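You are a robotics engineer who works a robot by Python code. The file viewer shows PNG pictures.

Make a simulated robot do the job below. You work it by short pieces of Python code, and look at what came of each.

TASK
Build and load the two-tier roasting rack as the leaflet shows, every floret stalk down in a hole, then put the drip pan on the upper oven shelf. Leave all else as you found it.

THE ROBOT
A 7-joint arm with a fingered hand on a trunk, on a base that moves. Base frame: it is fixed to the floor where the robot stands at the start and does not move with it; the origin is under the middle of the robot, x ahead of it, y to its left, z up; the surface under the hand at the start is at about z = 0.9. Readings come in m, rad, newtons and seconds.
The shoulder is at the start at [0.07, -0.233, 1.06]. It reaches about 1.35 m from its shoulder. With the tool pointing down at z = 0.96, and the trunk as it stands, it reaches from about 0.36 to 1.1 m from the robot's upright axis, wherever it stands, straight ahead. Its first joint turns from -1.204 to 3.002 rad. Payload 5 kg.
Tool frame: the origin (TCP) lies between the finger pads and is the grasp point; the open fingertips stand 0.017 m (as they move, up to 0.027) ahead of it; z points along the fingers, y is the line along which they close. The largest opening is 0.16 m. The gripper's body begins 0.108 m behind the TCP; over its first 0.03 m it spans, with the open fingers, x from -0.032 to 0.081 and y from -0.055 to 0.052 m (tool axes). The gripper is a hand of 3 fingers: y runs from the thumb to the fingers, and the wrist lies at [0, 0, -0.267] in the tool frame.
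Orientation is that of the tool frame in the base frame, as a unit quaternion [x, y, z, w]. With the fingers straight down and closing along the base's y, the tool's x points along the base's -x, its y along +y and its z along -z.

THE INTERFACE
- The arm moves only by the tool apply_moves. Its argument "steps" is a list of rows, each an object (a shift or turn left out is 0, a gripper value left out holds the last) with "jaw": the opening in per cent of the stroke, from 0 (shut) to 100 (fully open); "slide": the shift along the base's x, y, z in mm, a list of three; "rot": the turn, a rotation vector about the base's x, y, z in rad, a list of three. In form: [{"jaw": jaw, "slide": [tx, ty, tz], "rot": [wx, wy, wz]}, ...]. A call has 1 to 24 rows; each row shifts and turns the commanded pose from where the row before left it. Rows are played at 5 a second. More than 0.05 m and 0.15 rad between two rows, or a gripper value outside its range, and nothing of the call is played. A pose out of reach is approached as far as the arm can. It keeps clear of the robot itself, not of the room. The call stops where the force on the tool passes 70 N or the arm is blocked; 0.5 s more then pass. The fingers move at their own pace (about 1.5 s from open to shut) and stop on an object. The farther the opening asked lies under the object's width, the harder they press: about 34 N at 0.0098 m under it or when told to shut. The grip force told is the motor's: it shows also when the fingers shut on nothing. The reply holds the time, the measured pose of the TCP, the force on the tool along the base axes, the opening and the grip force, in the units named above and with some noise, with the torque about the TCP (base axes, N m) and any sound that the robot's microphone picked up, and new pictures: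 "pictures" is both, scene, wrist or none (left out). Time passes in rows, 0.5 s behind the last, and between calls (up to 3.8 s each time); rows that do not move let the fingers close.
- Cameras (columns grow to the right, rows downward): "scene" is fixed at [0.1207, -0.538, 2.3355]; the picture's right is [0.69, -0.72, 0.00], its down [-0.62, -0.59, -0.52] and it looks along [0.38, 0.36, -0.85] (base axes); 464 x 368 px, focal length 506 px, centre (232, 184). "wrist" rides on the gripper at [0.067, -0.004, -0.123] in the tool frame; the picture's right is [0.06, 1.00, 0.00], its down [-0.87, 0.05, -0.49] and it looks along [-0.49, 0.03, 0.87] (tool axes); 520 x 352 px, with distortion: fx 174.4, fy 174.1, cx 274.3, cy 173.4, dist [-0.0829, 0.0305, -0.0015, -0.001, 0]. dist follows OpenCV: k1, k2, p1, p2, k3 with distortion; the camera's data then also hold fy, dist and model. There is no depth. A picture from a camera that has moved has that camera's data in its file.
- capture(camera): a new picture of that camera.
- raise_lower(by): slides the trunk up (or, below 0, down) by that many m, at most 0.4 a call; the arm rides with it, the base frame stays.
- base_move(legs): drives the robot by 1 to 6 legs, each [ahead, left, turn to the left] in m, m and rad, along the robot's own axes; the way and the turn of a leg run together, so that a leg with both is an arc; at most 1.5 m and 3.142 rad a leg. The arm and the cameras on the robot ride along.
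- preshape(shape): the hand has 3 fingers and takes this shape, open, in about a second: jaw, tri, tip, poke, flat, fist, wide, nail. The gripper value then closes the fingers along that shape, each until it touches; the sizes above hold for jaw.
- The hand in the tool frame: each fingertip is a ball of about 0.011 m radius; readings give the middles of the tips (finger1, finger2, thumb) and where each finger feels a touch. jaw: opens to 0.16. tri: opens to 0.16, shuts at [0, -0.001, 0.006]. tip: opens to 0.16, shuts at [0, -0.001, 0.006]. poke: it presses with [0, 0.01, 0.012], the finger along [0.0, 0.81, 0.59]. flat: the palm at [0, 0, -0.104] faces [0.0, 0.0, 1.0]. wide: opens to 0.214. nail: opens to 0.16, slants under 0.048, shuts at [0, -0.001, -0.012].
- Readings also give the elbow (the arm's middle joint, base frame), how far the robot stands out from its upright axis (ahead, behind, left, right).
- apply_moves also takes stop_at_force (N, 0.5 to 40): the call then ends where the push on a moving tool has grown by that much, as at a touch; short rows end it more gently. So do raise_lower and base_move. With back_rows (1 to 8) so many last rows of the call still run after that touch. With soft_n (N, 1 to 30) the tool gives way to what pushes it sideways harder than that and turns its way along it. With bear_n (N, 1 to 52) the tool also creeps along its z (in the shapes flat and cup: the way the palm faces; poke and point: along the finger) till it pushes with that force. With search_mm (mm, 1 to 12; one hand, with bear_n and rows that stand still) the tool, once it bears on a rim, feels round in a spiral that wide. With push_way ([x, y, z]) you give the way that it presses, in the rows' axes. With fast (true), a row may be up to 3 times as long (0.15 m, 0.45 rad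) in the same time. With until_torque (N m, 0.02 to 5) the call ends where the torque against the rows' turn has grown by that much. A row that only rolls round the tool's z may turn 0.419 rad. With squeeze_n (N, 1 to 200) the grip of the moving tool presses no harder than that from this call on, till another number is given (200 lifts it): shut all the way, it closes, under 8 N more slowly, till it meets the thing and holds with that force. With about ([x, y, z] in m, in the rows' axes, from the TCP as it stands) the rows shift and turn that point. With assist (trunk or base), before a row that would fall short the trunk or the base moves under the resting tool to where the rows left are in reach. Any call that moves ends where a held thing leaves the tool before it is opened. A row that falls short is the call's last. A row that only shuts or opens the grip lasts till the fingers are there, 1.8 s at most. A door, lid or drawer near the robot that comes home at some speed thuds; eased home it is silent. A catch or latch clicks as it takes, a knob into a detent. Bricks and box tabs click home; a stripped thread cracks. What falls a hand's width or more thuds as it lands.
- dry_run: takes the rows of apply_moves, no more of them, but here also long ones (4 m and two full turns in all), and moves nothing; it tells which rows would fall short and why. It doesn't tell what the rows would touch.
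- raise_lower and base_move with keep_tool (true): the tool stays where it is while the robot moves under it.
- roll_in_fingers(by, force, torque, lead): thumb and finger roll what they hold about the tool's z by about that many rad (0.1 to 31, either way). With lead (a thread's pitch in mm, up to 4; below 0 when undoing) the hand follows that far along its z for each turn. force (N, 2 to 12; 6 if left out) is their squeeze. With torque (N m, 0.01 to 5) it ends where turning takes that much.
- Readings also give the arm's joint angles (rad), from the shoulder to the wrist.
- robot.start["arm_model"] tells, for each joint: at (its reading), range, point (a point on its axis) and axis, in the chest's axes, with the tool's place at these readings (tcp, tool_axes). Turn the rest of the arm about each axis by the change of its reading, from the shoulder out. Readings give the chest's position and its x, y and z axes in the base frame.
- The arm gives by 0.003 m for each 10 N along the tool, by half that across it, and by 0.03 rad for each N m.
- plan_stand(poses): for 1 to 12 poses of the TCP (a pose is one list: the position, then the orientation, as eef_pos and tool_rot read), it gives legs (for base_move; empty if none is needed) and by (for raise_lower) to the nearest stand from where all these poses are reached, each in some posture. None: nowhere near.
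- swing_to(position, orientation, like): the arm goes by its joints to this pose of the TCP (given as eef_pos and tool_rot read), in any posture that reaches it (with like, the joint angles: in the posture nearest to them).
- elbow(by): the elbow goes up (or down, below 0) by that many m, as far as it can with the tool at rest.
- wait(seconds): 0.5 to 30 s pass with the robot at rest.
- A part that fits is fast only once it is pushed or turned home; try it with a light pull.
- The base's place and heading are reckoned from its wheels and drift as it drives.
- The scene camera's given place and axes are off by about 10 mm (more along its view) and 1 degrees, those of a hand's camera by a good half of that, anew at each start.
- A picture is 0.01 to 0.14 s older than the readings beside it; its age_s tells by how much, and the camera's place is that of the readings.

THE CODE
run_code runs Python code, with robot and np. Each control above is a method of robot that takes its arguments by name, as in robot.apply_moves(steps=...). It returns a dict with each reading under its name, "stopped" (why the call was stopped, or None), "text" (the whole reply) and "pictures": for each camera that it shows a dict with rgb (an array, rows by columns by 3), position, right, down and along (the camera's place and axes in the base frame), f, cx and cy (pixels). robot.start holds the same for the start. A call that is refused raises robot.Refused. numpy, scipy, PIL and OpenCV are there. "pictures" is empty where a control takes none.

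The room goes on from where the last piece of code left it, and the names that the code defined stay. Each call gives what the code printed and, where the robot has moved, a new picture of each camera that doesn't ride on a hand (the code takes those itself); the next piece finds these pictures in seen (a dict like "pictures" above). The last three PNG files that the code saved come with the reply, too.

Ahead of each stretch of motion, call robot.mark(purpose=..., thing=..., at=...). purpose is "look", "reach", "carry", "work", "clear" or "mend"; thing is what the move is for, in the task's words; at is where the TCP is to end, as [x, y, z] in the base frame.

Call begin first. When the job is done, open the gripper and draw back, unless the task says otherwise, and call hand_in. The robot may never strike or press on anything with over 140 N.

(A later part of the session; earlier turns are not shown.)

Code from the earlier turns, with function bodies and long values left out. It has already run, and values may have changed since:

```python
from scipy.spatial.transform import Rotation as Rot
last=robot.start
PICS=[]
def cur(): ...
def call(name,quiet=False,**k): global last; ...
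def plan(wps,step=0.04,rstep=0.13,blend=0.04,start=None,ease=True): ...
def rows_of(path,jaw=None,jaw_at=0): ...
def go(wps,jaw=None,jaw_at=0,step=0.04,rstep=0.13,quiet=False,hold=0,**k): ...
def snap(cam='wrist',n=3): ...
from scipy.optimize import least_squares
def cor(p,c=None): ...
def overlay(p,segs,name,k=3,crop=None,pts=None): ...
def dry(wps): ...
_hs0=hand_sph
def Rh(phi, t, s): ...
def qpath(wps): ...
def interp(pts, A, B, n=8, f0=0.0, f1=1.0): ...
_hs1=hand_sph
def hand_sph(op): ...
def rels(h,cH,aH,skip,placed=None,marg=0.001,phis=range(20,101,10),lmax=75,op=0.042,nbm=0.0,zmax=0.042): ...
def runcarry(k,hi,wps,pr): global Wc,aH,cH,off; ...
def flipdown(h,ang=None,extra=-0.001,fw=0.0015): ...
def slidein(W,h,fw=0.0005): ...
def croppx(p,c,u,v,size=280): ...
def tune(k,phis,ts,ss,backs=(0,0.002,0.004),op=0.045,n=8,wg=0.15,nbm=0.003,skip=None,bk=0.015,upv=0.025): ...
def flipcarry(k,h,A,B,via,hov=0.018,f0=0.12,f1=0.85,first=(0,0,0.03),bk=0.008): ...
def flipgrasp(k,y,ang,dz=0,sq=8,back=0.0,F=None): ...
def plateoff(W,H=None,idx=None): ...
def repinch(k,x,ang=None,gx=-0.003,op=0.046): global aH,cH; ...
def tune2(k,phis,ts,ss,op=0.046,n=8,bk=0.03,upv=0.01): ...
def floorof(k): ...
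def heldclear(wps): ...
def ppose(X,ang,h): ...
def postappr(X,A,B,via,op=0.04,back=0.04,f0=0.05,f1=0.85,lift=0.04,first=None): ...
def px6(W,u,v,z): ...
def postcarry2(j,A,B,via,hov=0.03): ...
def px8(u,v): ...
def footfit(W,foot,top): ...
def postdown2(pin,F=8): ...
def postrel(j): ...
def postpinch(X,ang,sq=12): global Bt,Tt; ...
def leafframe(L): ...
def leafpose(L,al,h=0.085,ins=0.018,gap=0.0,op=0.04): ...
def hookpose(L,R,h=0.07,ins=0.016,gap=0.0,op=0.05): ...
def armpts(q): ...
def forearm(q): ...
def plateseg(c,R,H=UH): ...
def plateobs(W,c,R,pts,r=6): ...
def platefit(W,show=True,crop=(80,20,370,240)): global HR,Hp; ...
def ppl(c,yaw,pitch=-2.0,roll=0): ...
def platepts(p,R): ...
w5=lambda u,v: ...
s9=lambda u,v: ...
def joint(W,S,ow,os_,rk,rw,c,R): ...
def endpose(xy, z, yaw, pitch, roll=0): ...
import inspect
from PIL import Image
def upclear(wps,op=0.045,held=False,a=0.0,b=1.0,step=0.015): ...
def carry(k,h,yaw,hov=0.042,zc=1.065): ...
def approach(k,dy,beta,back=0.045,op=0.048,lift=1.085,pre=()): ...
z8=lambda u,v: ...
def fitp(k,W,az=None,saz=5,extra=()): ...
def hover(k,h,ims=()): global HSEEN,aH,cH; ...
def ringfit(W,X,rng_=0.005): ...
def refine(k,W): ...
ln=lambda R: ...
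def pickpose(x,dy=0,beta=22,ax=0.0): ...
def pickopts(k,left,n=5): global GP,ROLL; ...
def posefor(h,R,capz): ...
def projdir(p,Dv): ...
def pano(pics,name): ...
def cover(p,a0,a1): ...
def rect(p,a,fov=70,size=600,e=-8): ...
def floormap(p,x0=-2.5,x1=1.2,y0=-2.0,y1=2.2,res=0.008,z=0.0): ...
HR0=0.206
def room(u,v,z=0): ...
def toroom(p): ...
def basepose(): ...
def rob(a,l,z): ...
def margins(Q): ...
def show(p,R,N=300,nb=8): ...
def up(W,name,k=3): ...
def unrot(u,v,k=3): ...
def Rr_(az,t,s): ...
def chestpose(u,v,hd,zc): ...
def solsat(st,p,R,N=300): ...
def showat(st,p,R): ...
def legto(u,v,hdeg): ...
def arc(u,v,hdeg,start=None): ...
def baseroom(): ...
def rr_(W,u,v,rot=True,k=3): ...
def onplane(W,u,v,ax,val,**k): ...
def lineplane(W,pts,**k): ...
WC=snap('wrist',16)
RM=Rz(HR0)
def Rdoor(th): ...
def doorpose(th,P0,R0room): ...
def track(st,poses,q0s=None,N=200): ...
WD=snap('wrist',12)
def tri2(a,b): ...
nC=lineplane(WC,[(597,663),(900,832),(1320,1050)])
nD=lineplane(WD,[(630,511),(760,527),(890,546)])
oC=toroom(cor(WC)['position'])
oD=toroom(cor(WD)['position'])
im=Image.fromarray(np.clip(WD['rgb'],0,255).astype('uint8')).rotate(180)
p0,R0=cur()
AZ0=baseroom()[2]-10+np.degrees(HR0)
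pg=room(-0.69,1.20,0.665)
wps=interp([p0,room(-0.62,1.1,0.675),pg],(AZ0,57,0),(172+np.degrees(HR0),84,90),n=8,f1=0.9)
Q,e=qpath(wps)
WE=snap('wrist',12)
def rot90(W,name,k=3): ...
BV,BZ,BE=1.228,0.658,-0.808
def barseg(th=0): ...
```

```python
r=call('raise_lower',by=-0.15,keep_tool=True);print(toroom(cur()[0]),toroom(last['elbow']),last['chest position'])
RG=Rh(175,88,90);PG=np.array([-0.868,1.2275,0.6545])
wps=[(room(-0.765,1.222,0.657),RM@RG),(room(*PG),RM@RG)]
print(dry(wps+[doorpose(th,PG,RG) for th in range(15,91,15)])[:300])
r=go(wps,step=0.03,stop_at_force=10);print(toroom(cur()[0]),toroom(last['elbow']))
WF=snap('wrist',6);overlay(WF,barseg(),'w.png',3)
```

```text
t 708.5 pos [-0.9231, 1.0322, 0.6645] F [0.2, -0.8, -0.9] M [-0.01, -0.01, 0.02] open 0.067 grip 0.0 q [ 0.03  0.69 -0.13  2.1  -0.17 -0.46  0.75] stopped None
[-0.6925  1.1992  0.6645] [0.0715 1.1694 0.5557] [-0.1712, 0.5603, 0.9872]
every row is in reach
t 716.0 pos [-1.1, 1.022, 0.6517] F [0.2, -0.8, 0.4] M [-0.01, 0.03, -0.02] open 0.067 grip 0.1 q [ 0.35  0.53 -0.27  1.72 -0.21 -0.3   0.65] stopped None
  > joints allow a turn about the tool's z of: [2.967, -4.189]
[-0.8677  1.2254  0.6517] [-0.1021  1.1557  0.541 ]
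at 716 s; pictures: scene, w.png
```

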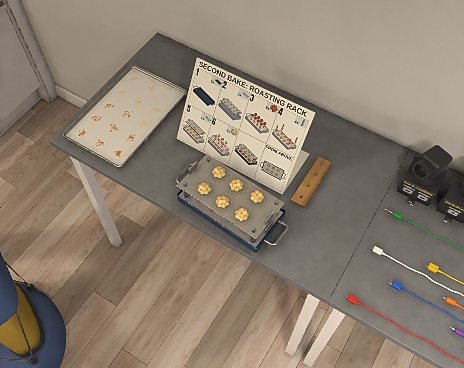

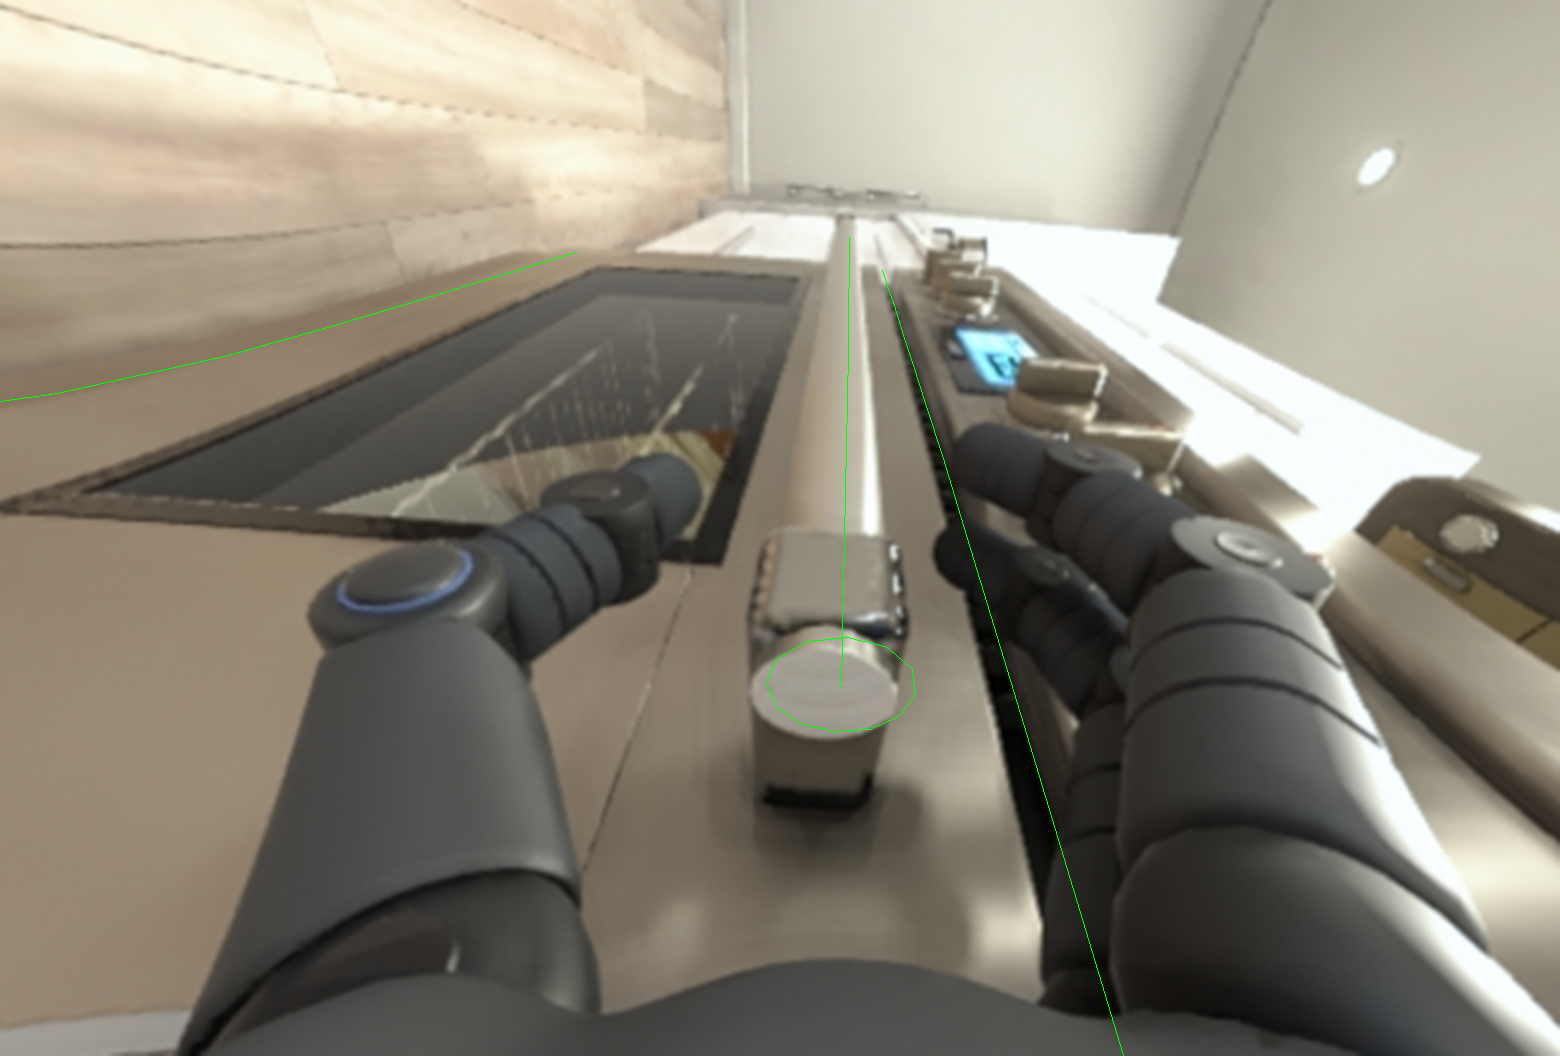

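```python
d=room(0,0.004,0.0008)*1000
r=call('apply_moves',steps=[{'slide':[float(v) for v in d],'jaw':30},{'jaw':0},{'jaw':0},{'jaw':0}],squeeze_n=200)
print(toroom(cur()[0]),toroom(r['wrist_force']),last['fingertips'])
WG=snap('wrist',4);overlay(WG,[],'w.png',2)
```

```text
t 719.4 pos [-1.1013, 1.0265, 0.6536] F [-2.1, -0.9, 1.0] M [-0.01, 0.05, 0.01] open 0.0176 grip 34.1 q [ 0.35  0.53 -0.27  1.72 -0.21 -0.3   0.65] stopped None
  > mean force: [-1.01, -0.26, 0.08]
  > touch: [[0.0092, 0.0137, 0.0064], [-0.0107, 0.0119, 0.0055], [-0.0004, -0.0116, 0.0043]]
  > joints allow a turn about the tool's z of: [2.967, -4.189]
[-0.868   1.2301  0.6536] [-2.2397 -0.4514  1.    ] [[0.0148, 0.0171, 0.0065], [-0.0148, 0.0183, 0.0059], [-0.0002, -0.0196, 0.0039]]
at 719 s; pictures: scene, w.png
```

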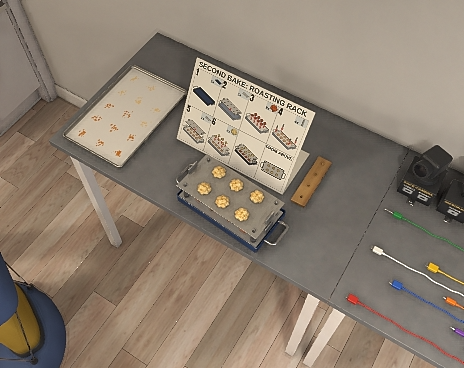

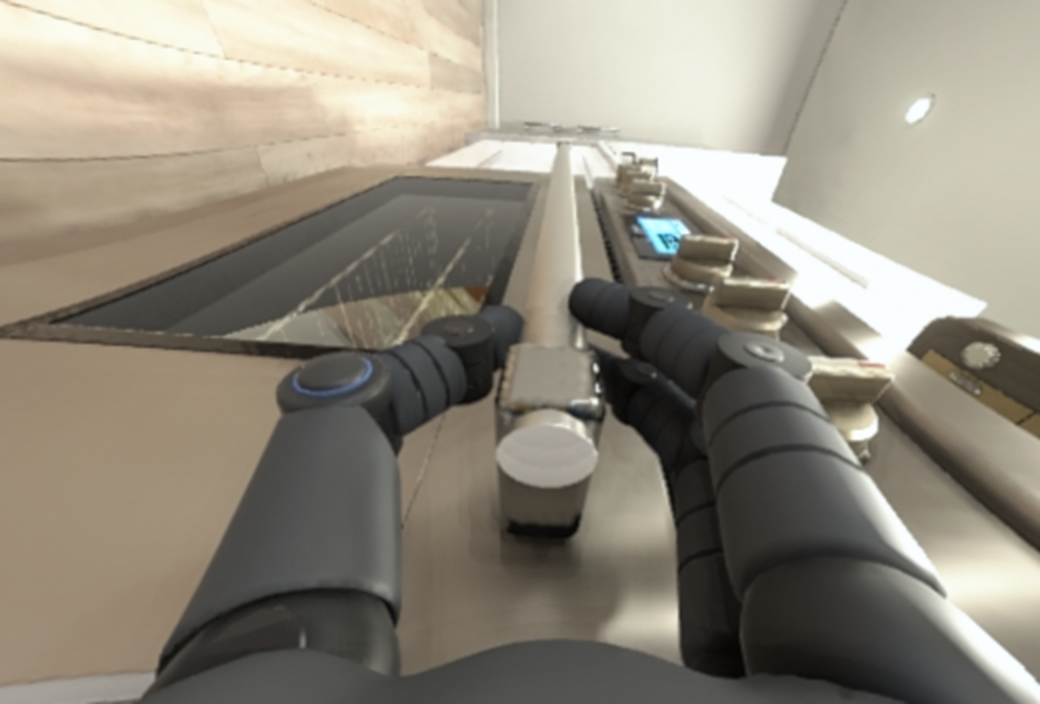

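```python
HV,HZ=1.298,0.225
p0,R0=cur();PG=toroom(p0);RG=RM.T@R0;DLOG=[]
def doorstate():
    P=toroom(cur()[0]);a=P[1:]-[HV,HZ];a0=PG[1:]-[HV,HZ]
    th=np.degrees(np.arctan2(a[1],a[0])-np.arctan2(a0[1],a0[0]));th=(th+90)%360-90
    F=toroom(last.get('mean force',last['wrist_force']));er=a/np.linalg.norm(a);et=np.array([-er[1],er[0]])
    ro=np.degrees(Rot.from_matrix(RM.T@cur()[1]@RG.T).as_rotvec())
    print('th %.1f dr %.4f'%(th,np.linalg.norm(a)-np.linalg.norm(a0)),'P',np.round(P,4),'Fu %.1f Fr %.1f Ft(open+) %.1f'%(F[0],F[1:]@er,F[1:]@et),'M',np.round(toroom(last['moment']),2),'rot',np.round(ro,1),'elbow',np.round(toroom(last['elbow']),2))
    DLOG.append((P,F));return th
robot.mark(purpose='work',thing='oven door',at=[float(v) for v in doorpose(90,PG,RG)[0]])
r=go([doorpose(th,PG,RG) for th in (5,10)],step=0.012,hold=2);doorstate()
WG=snap('wrist',4);overlay(WG,[],'w.png',2)
```

```text
t 721.6 pos [-1.0854, 0.9573, 0.6349] F [-0.1, 5.4, -0.2] M [0.02, 0.09, 0.04] open 0.0175 grip 33.8 q [ 0.32  0.5  -0.37  1.78 -0.07 -0.34  0.42] stopped None
  > mean force: [-0.42, 5.37, -0.3]
  > touch: [[0.0099, 0.0113, 0.0083], [-0.0103, 0.0137, 0.005], [-0.0007, -0.0121, 0.0039]]
  > joints allow a turn about the tool's z of: [2.967, -3.84]
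th 9.7 dr -0.0011 P [-0.8666  1.1591  0.6349] Fu 0.7 Fr -2.0 Ft(open+) -5.0 M [0.04 0.08 0.04] rot [ 9.7  0.3 -0. ] elbow [-0.1   1.13  0.52]
at 722 s; pictures: scene, w.png
```

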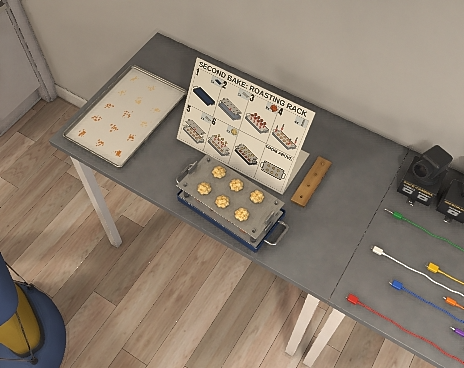

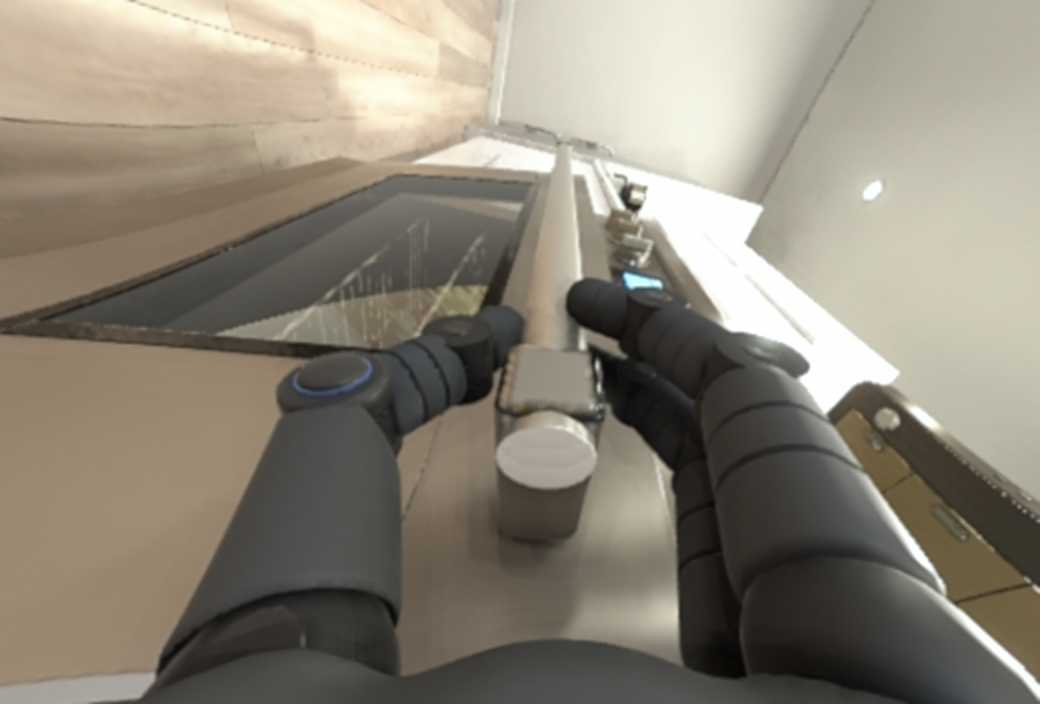

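```python
def goarc(t0,t1,step=0.025,hold=0,**k):
    n=max(1,int(abs(t1-t0)/4));wps=[doorpose(t,PG,RG) for t in np.linspace(t0,t1,n+1)[1:]]
    rows=rows_of(plan(wps,step,0.13,start=doorpose(t0,PG,RG)))+[{'slide':[0,0,0]}]*hold
    r=call('apply_moves',quiet=True,steps=rows,**k)
    for l in r['text'].split('\n'):
        if l.startswith(('touch','sound','stopped','out of','heard')) or 'click' in l or 'thud' in l:print('  >',l)
    doorstate();return r
r=goarc(10,38,hold=2)
Fr=lambda:(lambda P,F:F[1:]@((P[1:]-[HV,HZ])/np.linalg.norm(P[1:]-[HV,HZ])))(*DLOG[-1])
if abs(Fr())<7 and not r['stopped']: r=goarc(38,64,hold=2);TH=64
else: TH=38
WG=snap('wrist',4);overlay(WG,[],'w.png',2)
```

```text
  > touch: [[0.0093, 0.0123, 0.0079], [-0.0115, 0.0131, 0.005], [-0.0003, -0.0122, 0.004]]
th 37.8 dr 0.0016 P [-0.8641  0.9805  0.5231] Fu 9.0 Fr 1.0 Ft(open+) -3.3 M [-0.11  0.12  0.14] rot [37.4  0.6  0.4] elbow [-0.09  1.05  0.48]
  > touch: [[0.0091, 0.0133, 0.0086], [-0.0107, 0.0132, 0.005], [-0.0007, -0.01, 0.0031]]
th 63.9 dr 0.0056 P [-0.8618  0.8779  0.3543] Fu 14.1 Fr 9.1 Ft(open+) -3.3 M [-0.17  0.15  0.29] rot [63.4  0.9  0.7] elbow [-0.12  0.99  0.46]
at 727 s; pictures: scene, w.png
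```

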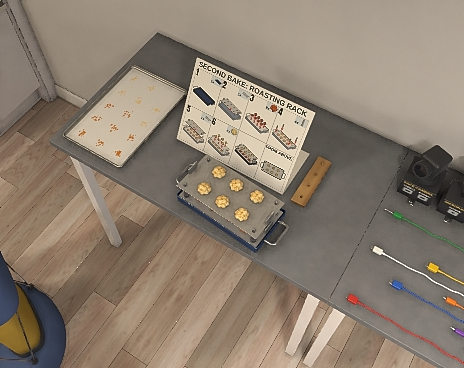

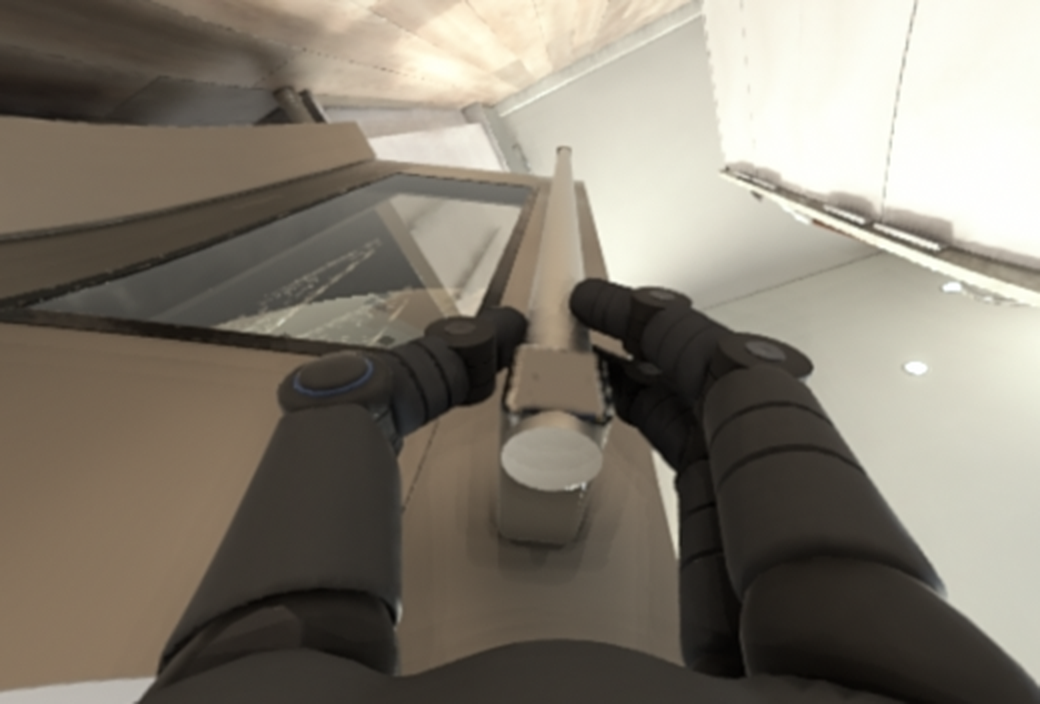

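```python
Ps=np.array([PG]+[P+F*0.00015 for P,F in DLOG])
f=least_squares(lambda x:np.r_[(np.linalg.norm(Ps[:,1:]-x[:2],axis=1)-x[2])/0.001,(x[:2]-[1.298,0.225])/0.02],[1.298,0.225,0.43]);print(f.x,f.fun)
print(np.polyfit(Ps[:,1],Ps[:,0],1))
old=doorpose(64,PG,RG);HV,HZ=f.x[:2];KU=np.polyfit(Ps[:,1]-PG[1],Ps[:,0],1)[0]
def doorpose(th,P0,R0room):
    h=np.array([0,HV,HZ]);P=h+Rdoor(th)@(P0-h);P[0]+=KU*(P[1]-P0[1]);return RM@P,RM@Rdoor(th)@R0room
th=doorstate()
def gopath(start,wps,step=0.025,hold=0,**k):
    rows=rows_of(plan(wps,step,0.13,start=start))+[{'slide':[0,0,0]}]*hold
    r=call('apply_moves',quiet=True,steps=rows,**k)
    for l in r['text'].split('\n'):
        if l.startswith(('touch','sound','stopped','out of','heard')) or 'click' in l or 'thud' in l:print('  >',l)
    return r
print([np.round(toroom(doorpose(t,PG,RG)[0]),3) for t in (th,85,90)])
r=gopath(old,[doorpose(t,PG,RG) for t in (68,72,76,80,84)],hold=2);doorstate();CMD=doorpose(84,PG,RG)
WG=snap('wrist',4);overlay(WG,[],'w.png',2)
```

```text
[1.3027 0.2085 0.4505] [ 0.5876 -0.7541  0.1058  0.0608  0.2371 -0.8275]
[-0.0231 -0.8397]
th 61.8 dr -0.0019 P [-0.8618  0.8779  0.3543] Fu 14.1 Fr 9.2 Ft(open+) -3.0 M [-0.17  0.15  0.29] rot [63.4  0.9  0.7] elbow [-0.12  0.99  0.46]
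[array([-0.86 ,  0.876,  0.355]), array([-0.859,  0.853,  0.175]), array([-0.859,  0.858,  0.136])]
  > touch: [[0.009, 0.0115, 0.0087], [-0.01, 0.013, 0.0047], [-0.0008, -0.0111, 0.0037]]
th 83.5 dr -0.0014 P [-0.861   0.8537  0.1864] Fu -6.1 Fr -3.1 Ft(open+) -2.1 M [-0.03  0.01  0.16] rot [83.9  0.5  0.2] elbow [-0.19  0.9   0.46]
at 729 s; pictures: scene, w.png
```

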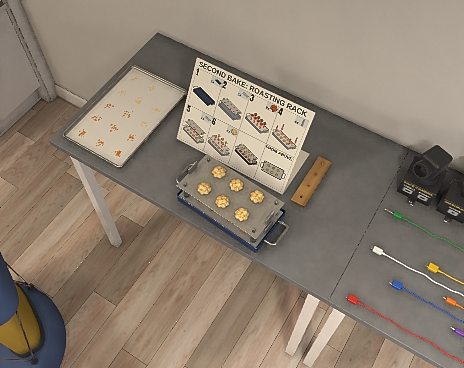

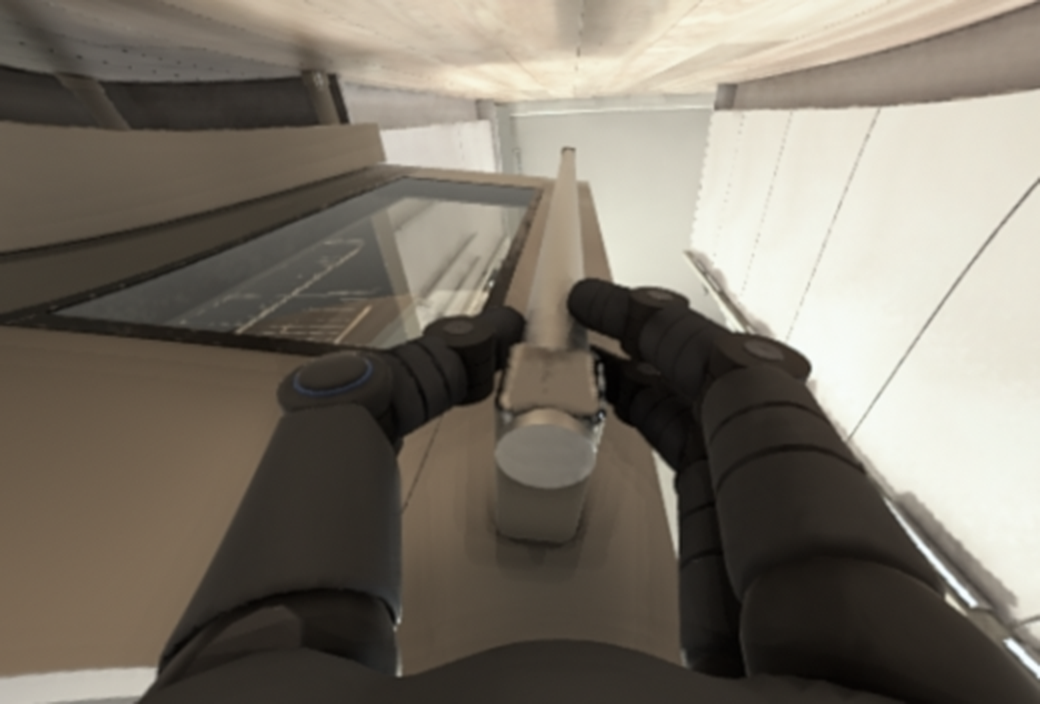

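```python
DOORG=(toroom(cur()[0]),RM.T@cur()[1],baseroom().copy())
robot.mark(purpose='clear',thing='oven door handle',at=[float(v) for v in room(-0.72,0.85,0.2)])
r=call('apply_moves',steps=[{'jaw':42},{'jaw':42},{'jaw':42}])
WG=snap('wrist',4);overlay(WG,[],'w.png',2)
p0,R0=cur();print(np.round(RM.T@R0,2))
```

```text
t 732.0 pos [-1.0178, 0.6579, 0.1845] F [-0.1, 0.1, 1.2] M [0.0, 0.01, 0.0] open 0.0675 grip 0.1 q [ 0.29  0.07 -0.93  0.84  0.62  0.46 -0.88] stopped None
  > mean force: [0.23, 0.12, 0.08]
  > joints allow a turn about the tool's z of: [2.443, -3.142]
[[-0.09 -0.03 -1.  ]
 [-0.11 -0.99  0.04]
 [-0.99  0.11  0.09]]
at 732 s; pictures: scene, w.png
```

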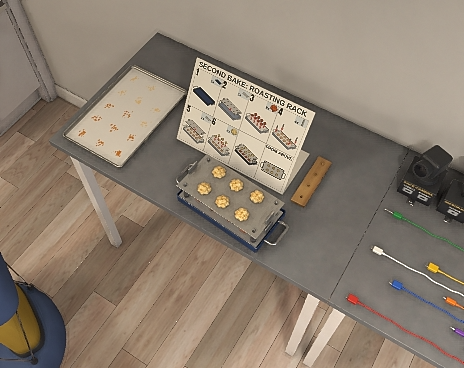

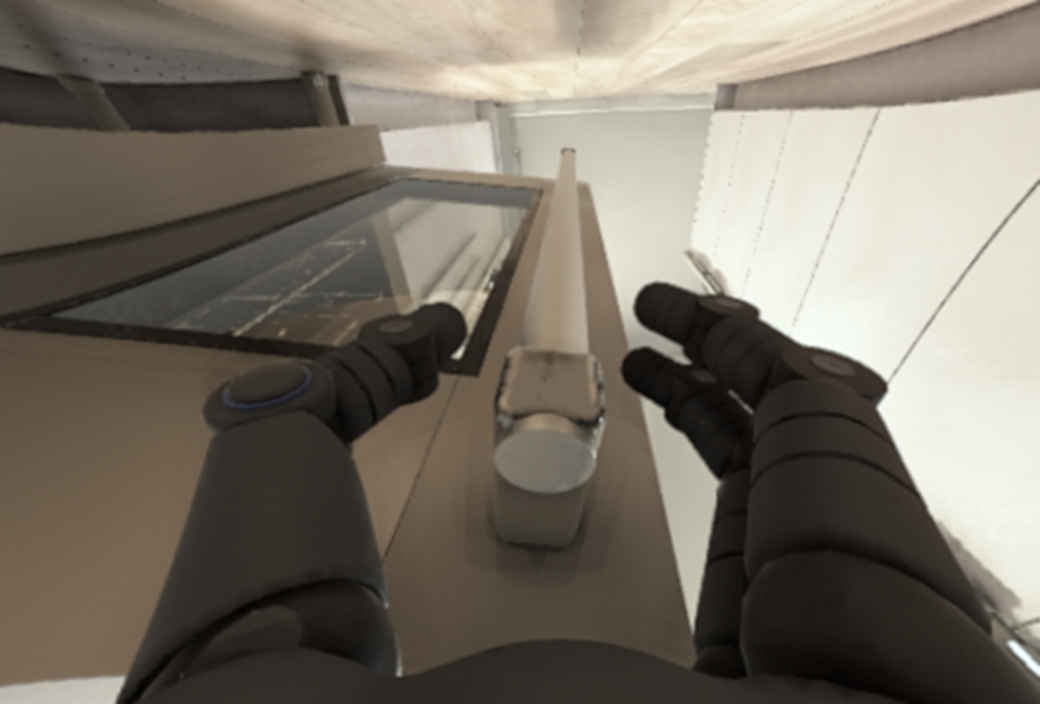

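```python
A0=np.degrees(HR0)
wps=[(room(-0.705,0.85,0.178),R0)]+interp([room(-0.705,0.85,0.178),room(-0.685,0.87,0.32),room(-0.70,0.98,0.62)],(178+A0,95,6),(138+A0,84,0),n=6,f0=0.1)
Q,e=qpath(wps);print(np.round(Q[::4],2),e,dry(wps)[:200],[np.round(toroom(armpts(q)[3]),2) for q in Q[::4]])
if e<0.002:
    robot.mark(purpose='look',thing='upper oven shelf',at=[float(v) for v in wps[-1][0]])
    r=go(wps,jaw=70,jaw_at=2,step=0.04);print(toroom(last['elbow']))
    WH=snap('wrist',12);up(WH,'w.png')
```

```text
[[ 0.3   0.07 -0.93  0.82  0.62  0.47 -0.88]
 [ 0.08  0.25 -0.97  1.15  0.69  0.44 -0.93]
 [-0.01  0.36 -0.93  1.64  0.76  0.06 -1.18]
 [-0.03  0.26 -0.79  1.93  0.89 -0.25 -1.54]
 [ 0.03 -0.01 -0.63  2.1   1.09 -0.42 -2.06]] 1.1157580815147959e-05 every row is in reach [array([-0.19,  0.9 ,  0.46]), array([-0.04,  0.95,  0.44]), array([0.03, 0.98, 0.45]), array([0.02, 0.93, 0.44]), array([-0.08,  0.81,  0.43])]
t 736.0 pos [-0.8836, 0.8183, 0.6182] F [-0.5, 0.7, -0.5] M [-0.02, -0.02, -0.01] open 0.1082 grip 0.0 q [ 0.08  0.06 -0.71  2.11  1.2  -0.45 -2.05] stopped None
  > joints allow a turn about the tool's z of: [2.269, -0.873]
[-0.0899  0.8591  0.43  ]
at 736 s; pictures: scene, w.png
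```

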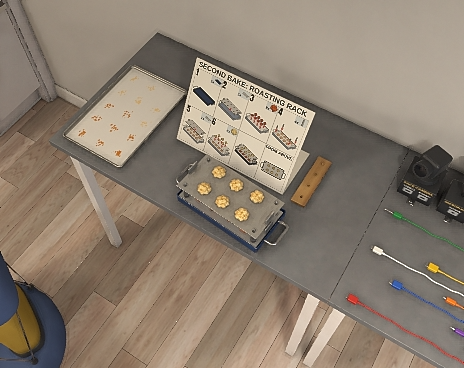

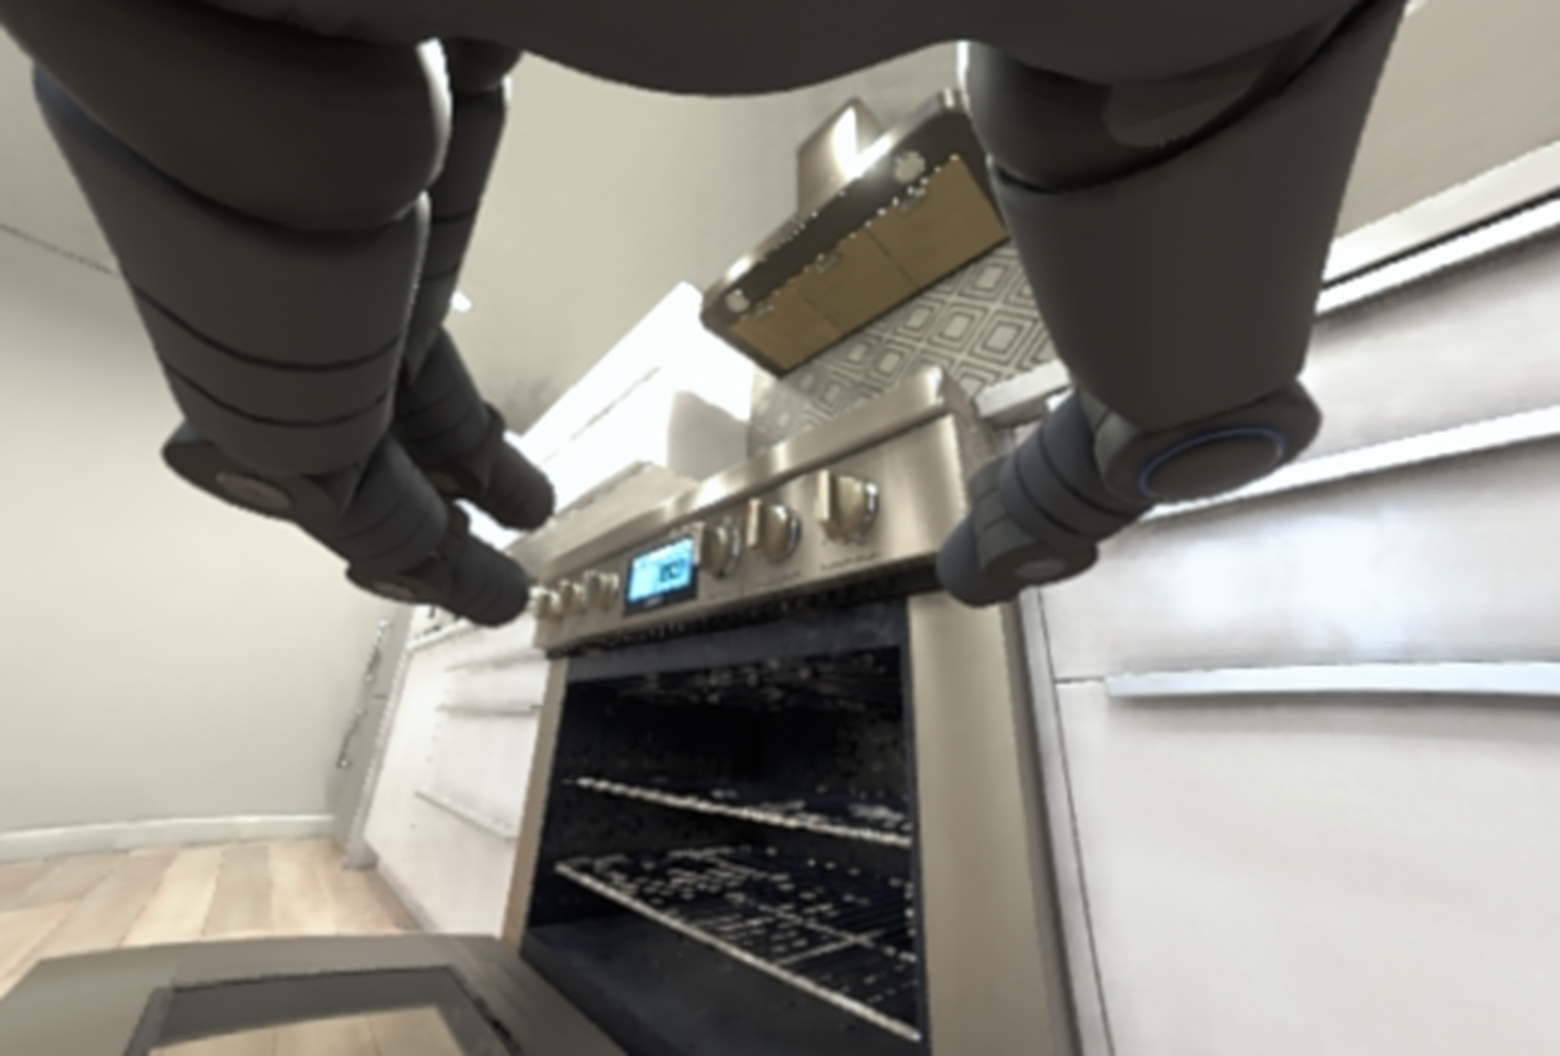

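```python
def line2(a,b,u=-1.1):
    (W1,p1),(W2,p2)=a,b;n1=lineplane(W1,p1);n2=lineplane(W2,p2);o1=toroom(cor(W1)['position']);o2=toroom(cor(W2)['position'])
    return np.round(np.linalg.solve(np.array([n1[1:],n2[1:]]),[n1@o1-n1[0]*u,n2@o2-n2[0]*u]),3)
print(toroom(cor(WH)['position']))
for u in(-0.95,-1.2):
    print('upper',line2((WH,[(580,782),(740,812),(905,844)]),(WC,[(715,785),(950,930),(1145,1052)]),u))
    print('lower',line2((WH,[(565,872),(740,953),(915,1035)]),(WC,[(705,870),(850,988),(935,1055)]),u))
for n,uv in [('cav top near',(900,646)),('cav top far',(570,682)),('cav bottom far',(524,948)),('cav side near',(920,900)),('cav side far',(545,830)),('frame top',(905,600))]:print(n,np.round(onplane(WH,*uv,1,1.318),3))
for uv in [(567,780),(560,866)]:print(np.round(onplane(WH,*uv,1,1.36),3))
im=np.clip(255*(np.clip(WH['rgb'],0,255)/255)**0.55,0,255).astype('uint8')
Image.fromarray(im).rotate(180).crop((165,190,325,352)).resize((1280,1296),Image.LANCZOS).save('w.png')
```

```text
[-0.5941  0.8952  0.5657]
upper [1.361 0.496]
lower [1.361 0.358]
upper [1.352 0.497]
lower [1.354 0.358]
cav top near [-0.855  1.318  0.664]
cav top far [-1.553  1.318  0.666]
cav bottom far [-1.564  1.318  0.239]
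cav side near [-0.848  1.318  0.465]
cav side far [-1.556  1.318  0.414]
frame top [-0.847  1.318  0.706]
[-1.59   1.36   0.493]
[-1.565  1.36   0.355]
at 736 s; pictures: w.png
```

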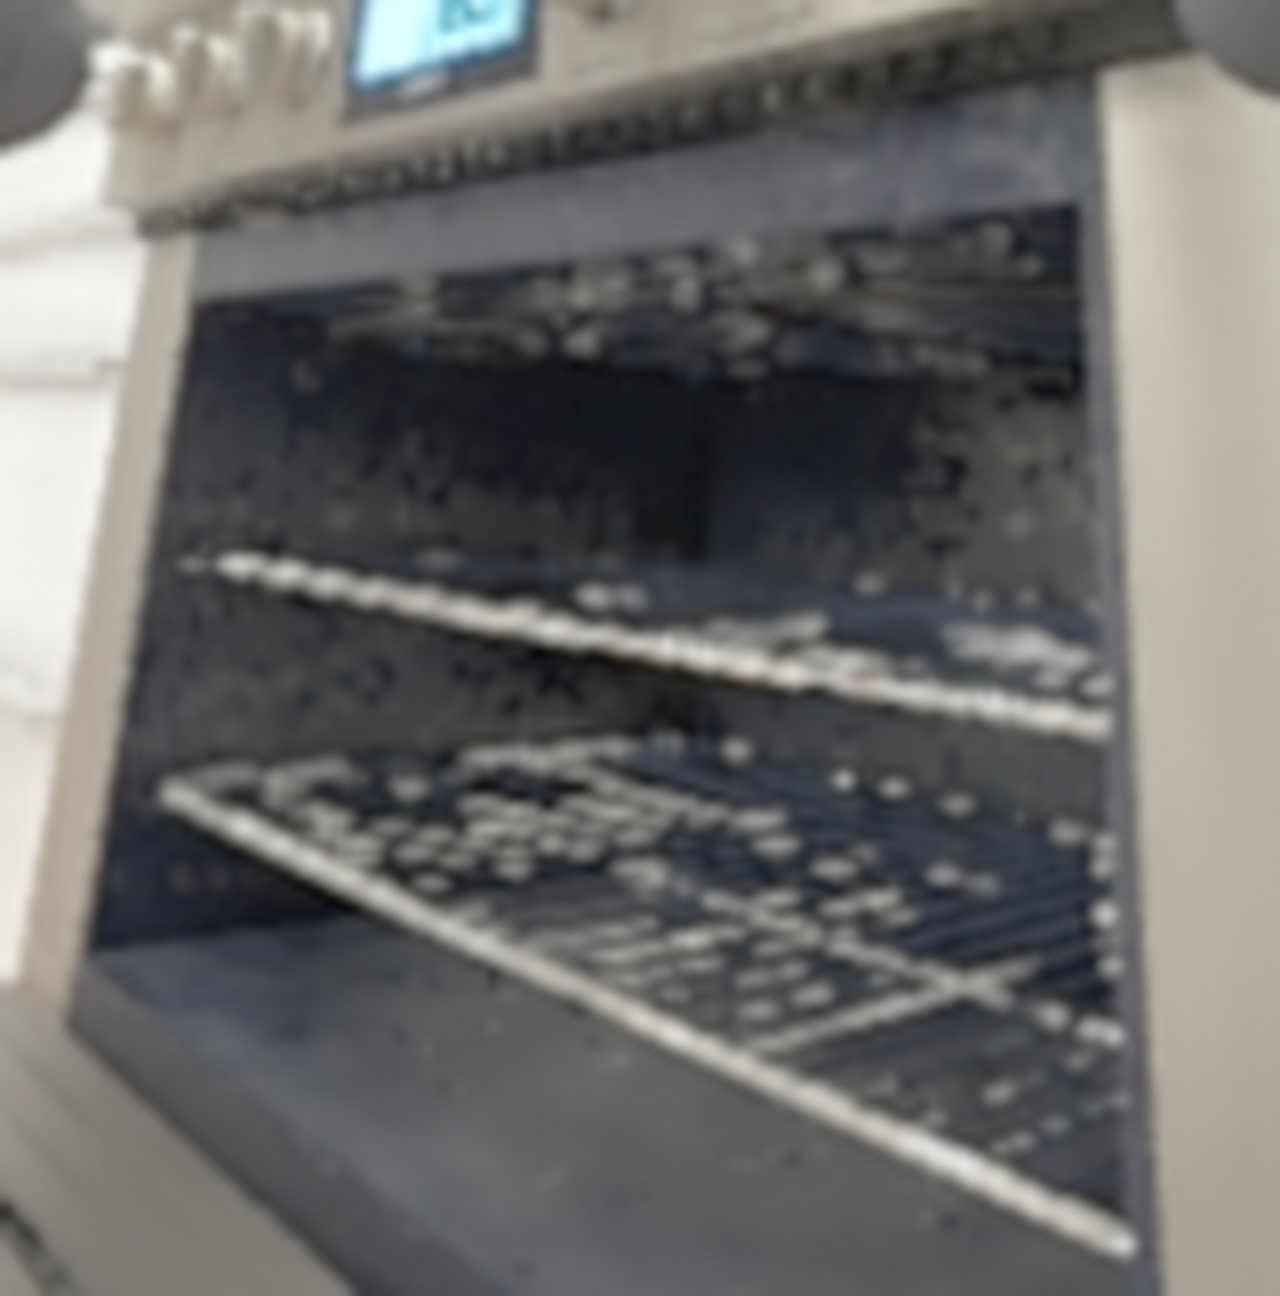

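```python
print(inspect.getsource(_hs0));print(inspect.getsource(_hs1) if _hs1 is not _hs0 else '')
print(np.round(hand_sph(0.035),4))
ims=[Image.fromarray(np.clip(PICS[i]['rgb'],0,255).astype('uint8')) for i in range(0,12)]
Image.fromarray(np.vstack([np.hstack(ims[i:i+3]) for i in range(0,12,3)])).save('early.png')
```

```text
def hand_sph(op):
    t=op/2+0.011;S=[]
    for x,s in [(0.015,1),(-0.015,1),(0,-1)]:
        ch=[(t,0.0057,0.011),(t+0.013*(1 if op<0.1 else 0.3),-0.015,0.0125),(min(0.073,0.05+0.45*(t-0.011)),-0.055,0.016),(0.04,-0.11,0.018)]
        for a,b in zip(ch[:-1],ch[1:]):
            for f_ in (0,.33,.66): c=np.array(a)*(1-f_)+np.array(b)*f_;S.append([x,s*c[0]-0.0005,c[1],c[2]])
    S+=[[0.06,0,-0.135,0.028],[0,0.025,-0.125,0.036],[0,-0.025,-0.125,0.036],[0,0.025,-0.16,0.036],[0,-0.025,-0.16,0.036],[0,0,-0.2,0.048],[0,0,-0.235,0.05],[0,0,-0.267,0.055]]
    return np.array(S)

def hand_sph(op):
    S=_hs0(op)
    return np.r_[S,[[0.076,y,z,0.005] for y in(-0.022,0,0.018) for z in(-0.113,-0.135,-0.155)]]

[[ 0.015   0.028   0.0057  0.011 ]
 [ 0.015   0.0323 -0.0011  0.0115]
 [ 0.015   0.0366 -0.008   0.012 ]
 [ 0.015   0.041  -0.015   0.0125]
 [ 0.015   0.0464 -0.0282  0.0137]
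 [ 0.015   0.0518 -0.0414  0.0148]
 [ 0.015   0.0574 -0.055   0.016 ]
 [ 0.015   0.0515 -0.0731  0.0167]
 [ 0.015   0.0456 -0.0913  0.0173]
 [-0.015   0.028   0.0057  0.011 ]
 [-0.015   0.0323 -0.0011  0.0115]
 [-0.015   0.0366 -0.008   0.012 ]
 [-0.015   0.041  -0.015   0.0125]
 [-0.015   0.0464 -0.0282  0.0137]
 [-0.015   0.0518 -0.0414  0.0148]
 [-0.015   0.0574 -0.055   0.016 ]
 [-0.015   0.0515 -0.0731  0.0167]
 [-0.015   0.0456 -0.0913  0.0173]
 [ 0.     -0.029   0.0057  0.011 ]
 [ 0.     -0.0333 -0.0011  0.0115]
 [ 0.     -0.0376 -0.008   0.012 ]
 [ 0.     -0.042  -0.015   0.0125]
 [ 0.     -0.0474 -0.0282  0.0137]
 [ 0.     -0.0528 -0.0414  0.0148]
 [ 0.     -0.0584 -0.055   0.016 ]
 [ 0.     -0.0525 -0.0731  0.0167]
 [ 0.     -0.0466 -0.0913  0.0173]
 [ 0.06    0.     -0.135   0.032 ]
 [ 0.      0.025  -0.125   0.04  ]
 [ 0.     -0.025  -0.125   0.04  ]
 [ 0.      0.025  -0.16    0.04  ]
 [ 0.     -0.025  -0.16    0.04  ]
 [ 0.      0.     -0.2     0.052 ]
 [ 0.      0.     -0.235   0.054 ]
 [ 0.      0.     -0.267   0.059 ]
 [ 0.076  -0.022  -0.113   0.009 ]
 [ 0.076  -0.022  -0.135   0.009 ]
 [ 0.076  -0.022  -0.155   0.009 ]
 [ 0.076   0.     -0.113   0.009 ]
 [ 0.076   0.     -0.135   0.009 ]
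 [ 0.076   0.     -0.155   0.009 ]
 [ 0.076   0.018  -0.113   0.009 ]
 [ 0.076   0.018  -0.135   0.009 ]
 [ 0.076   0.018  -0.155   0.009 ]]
at 736 s; pictures: early.png
```

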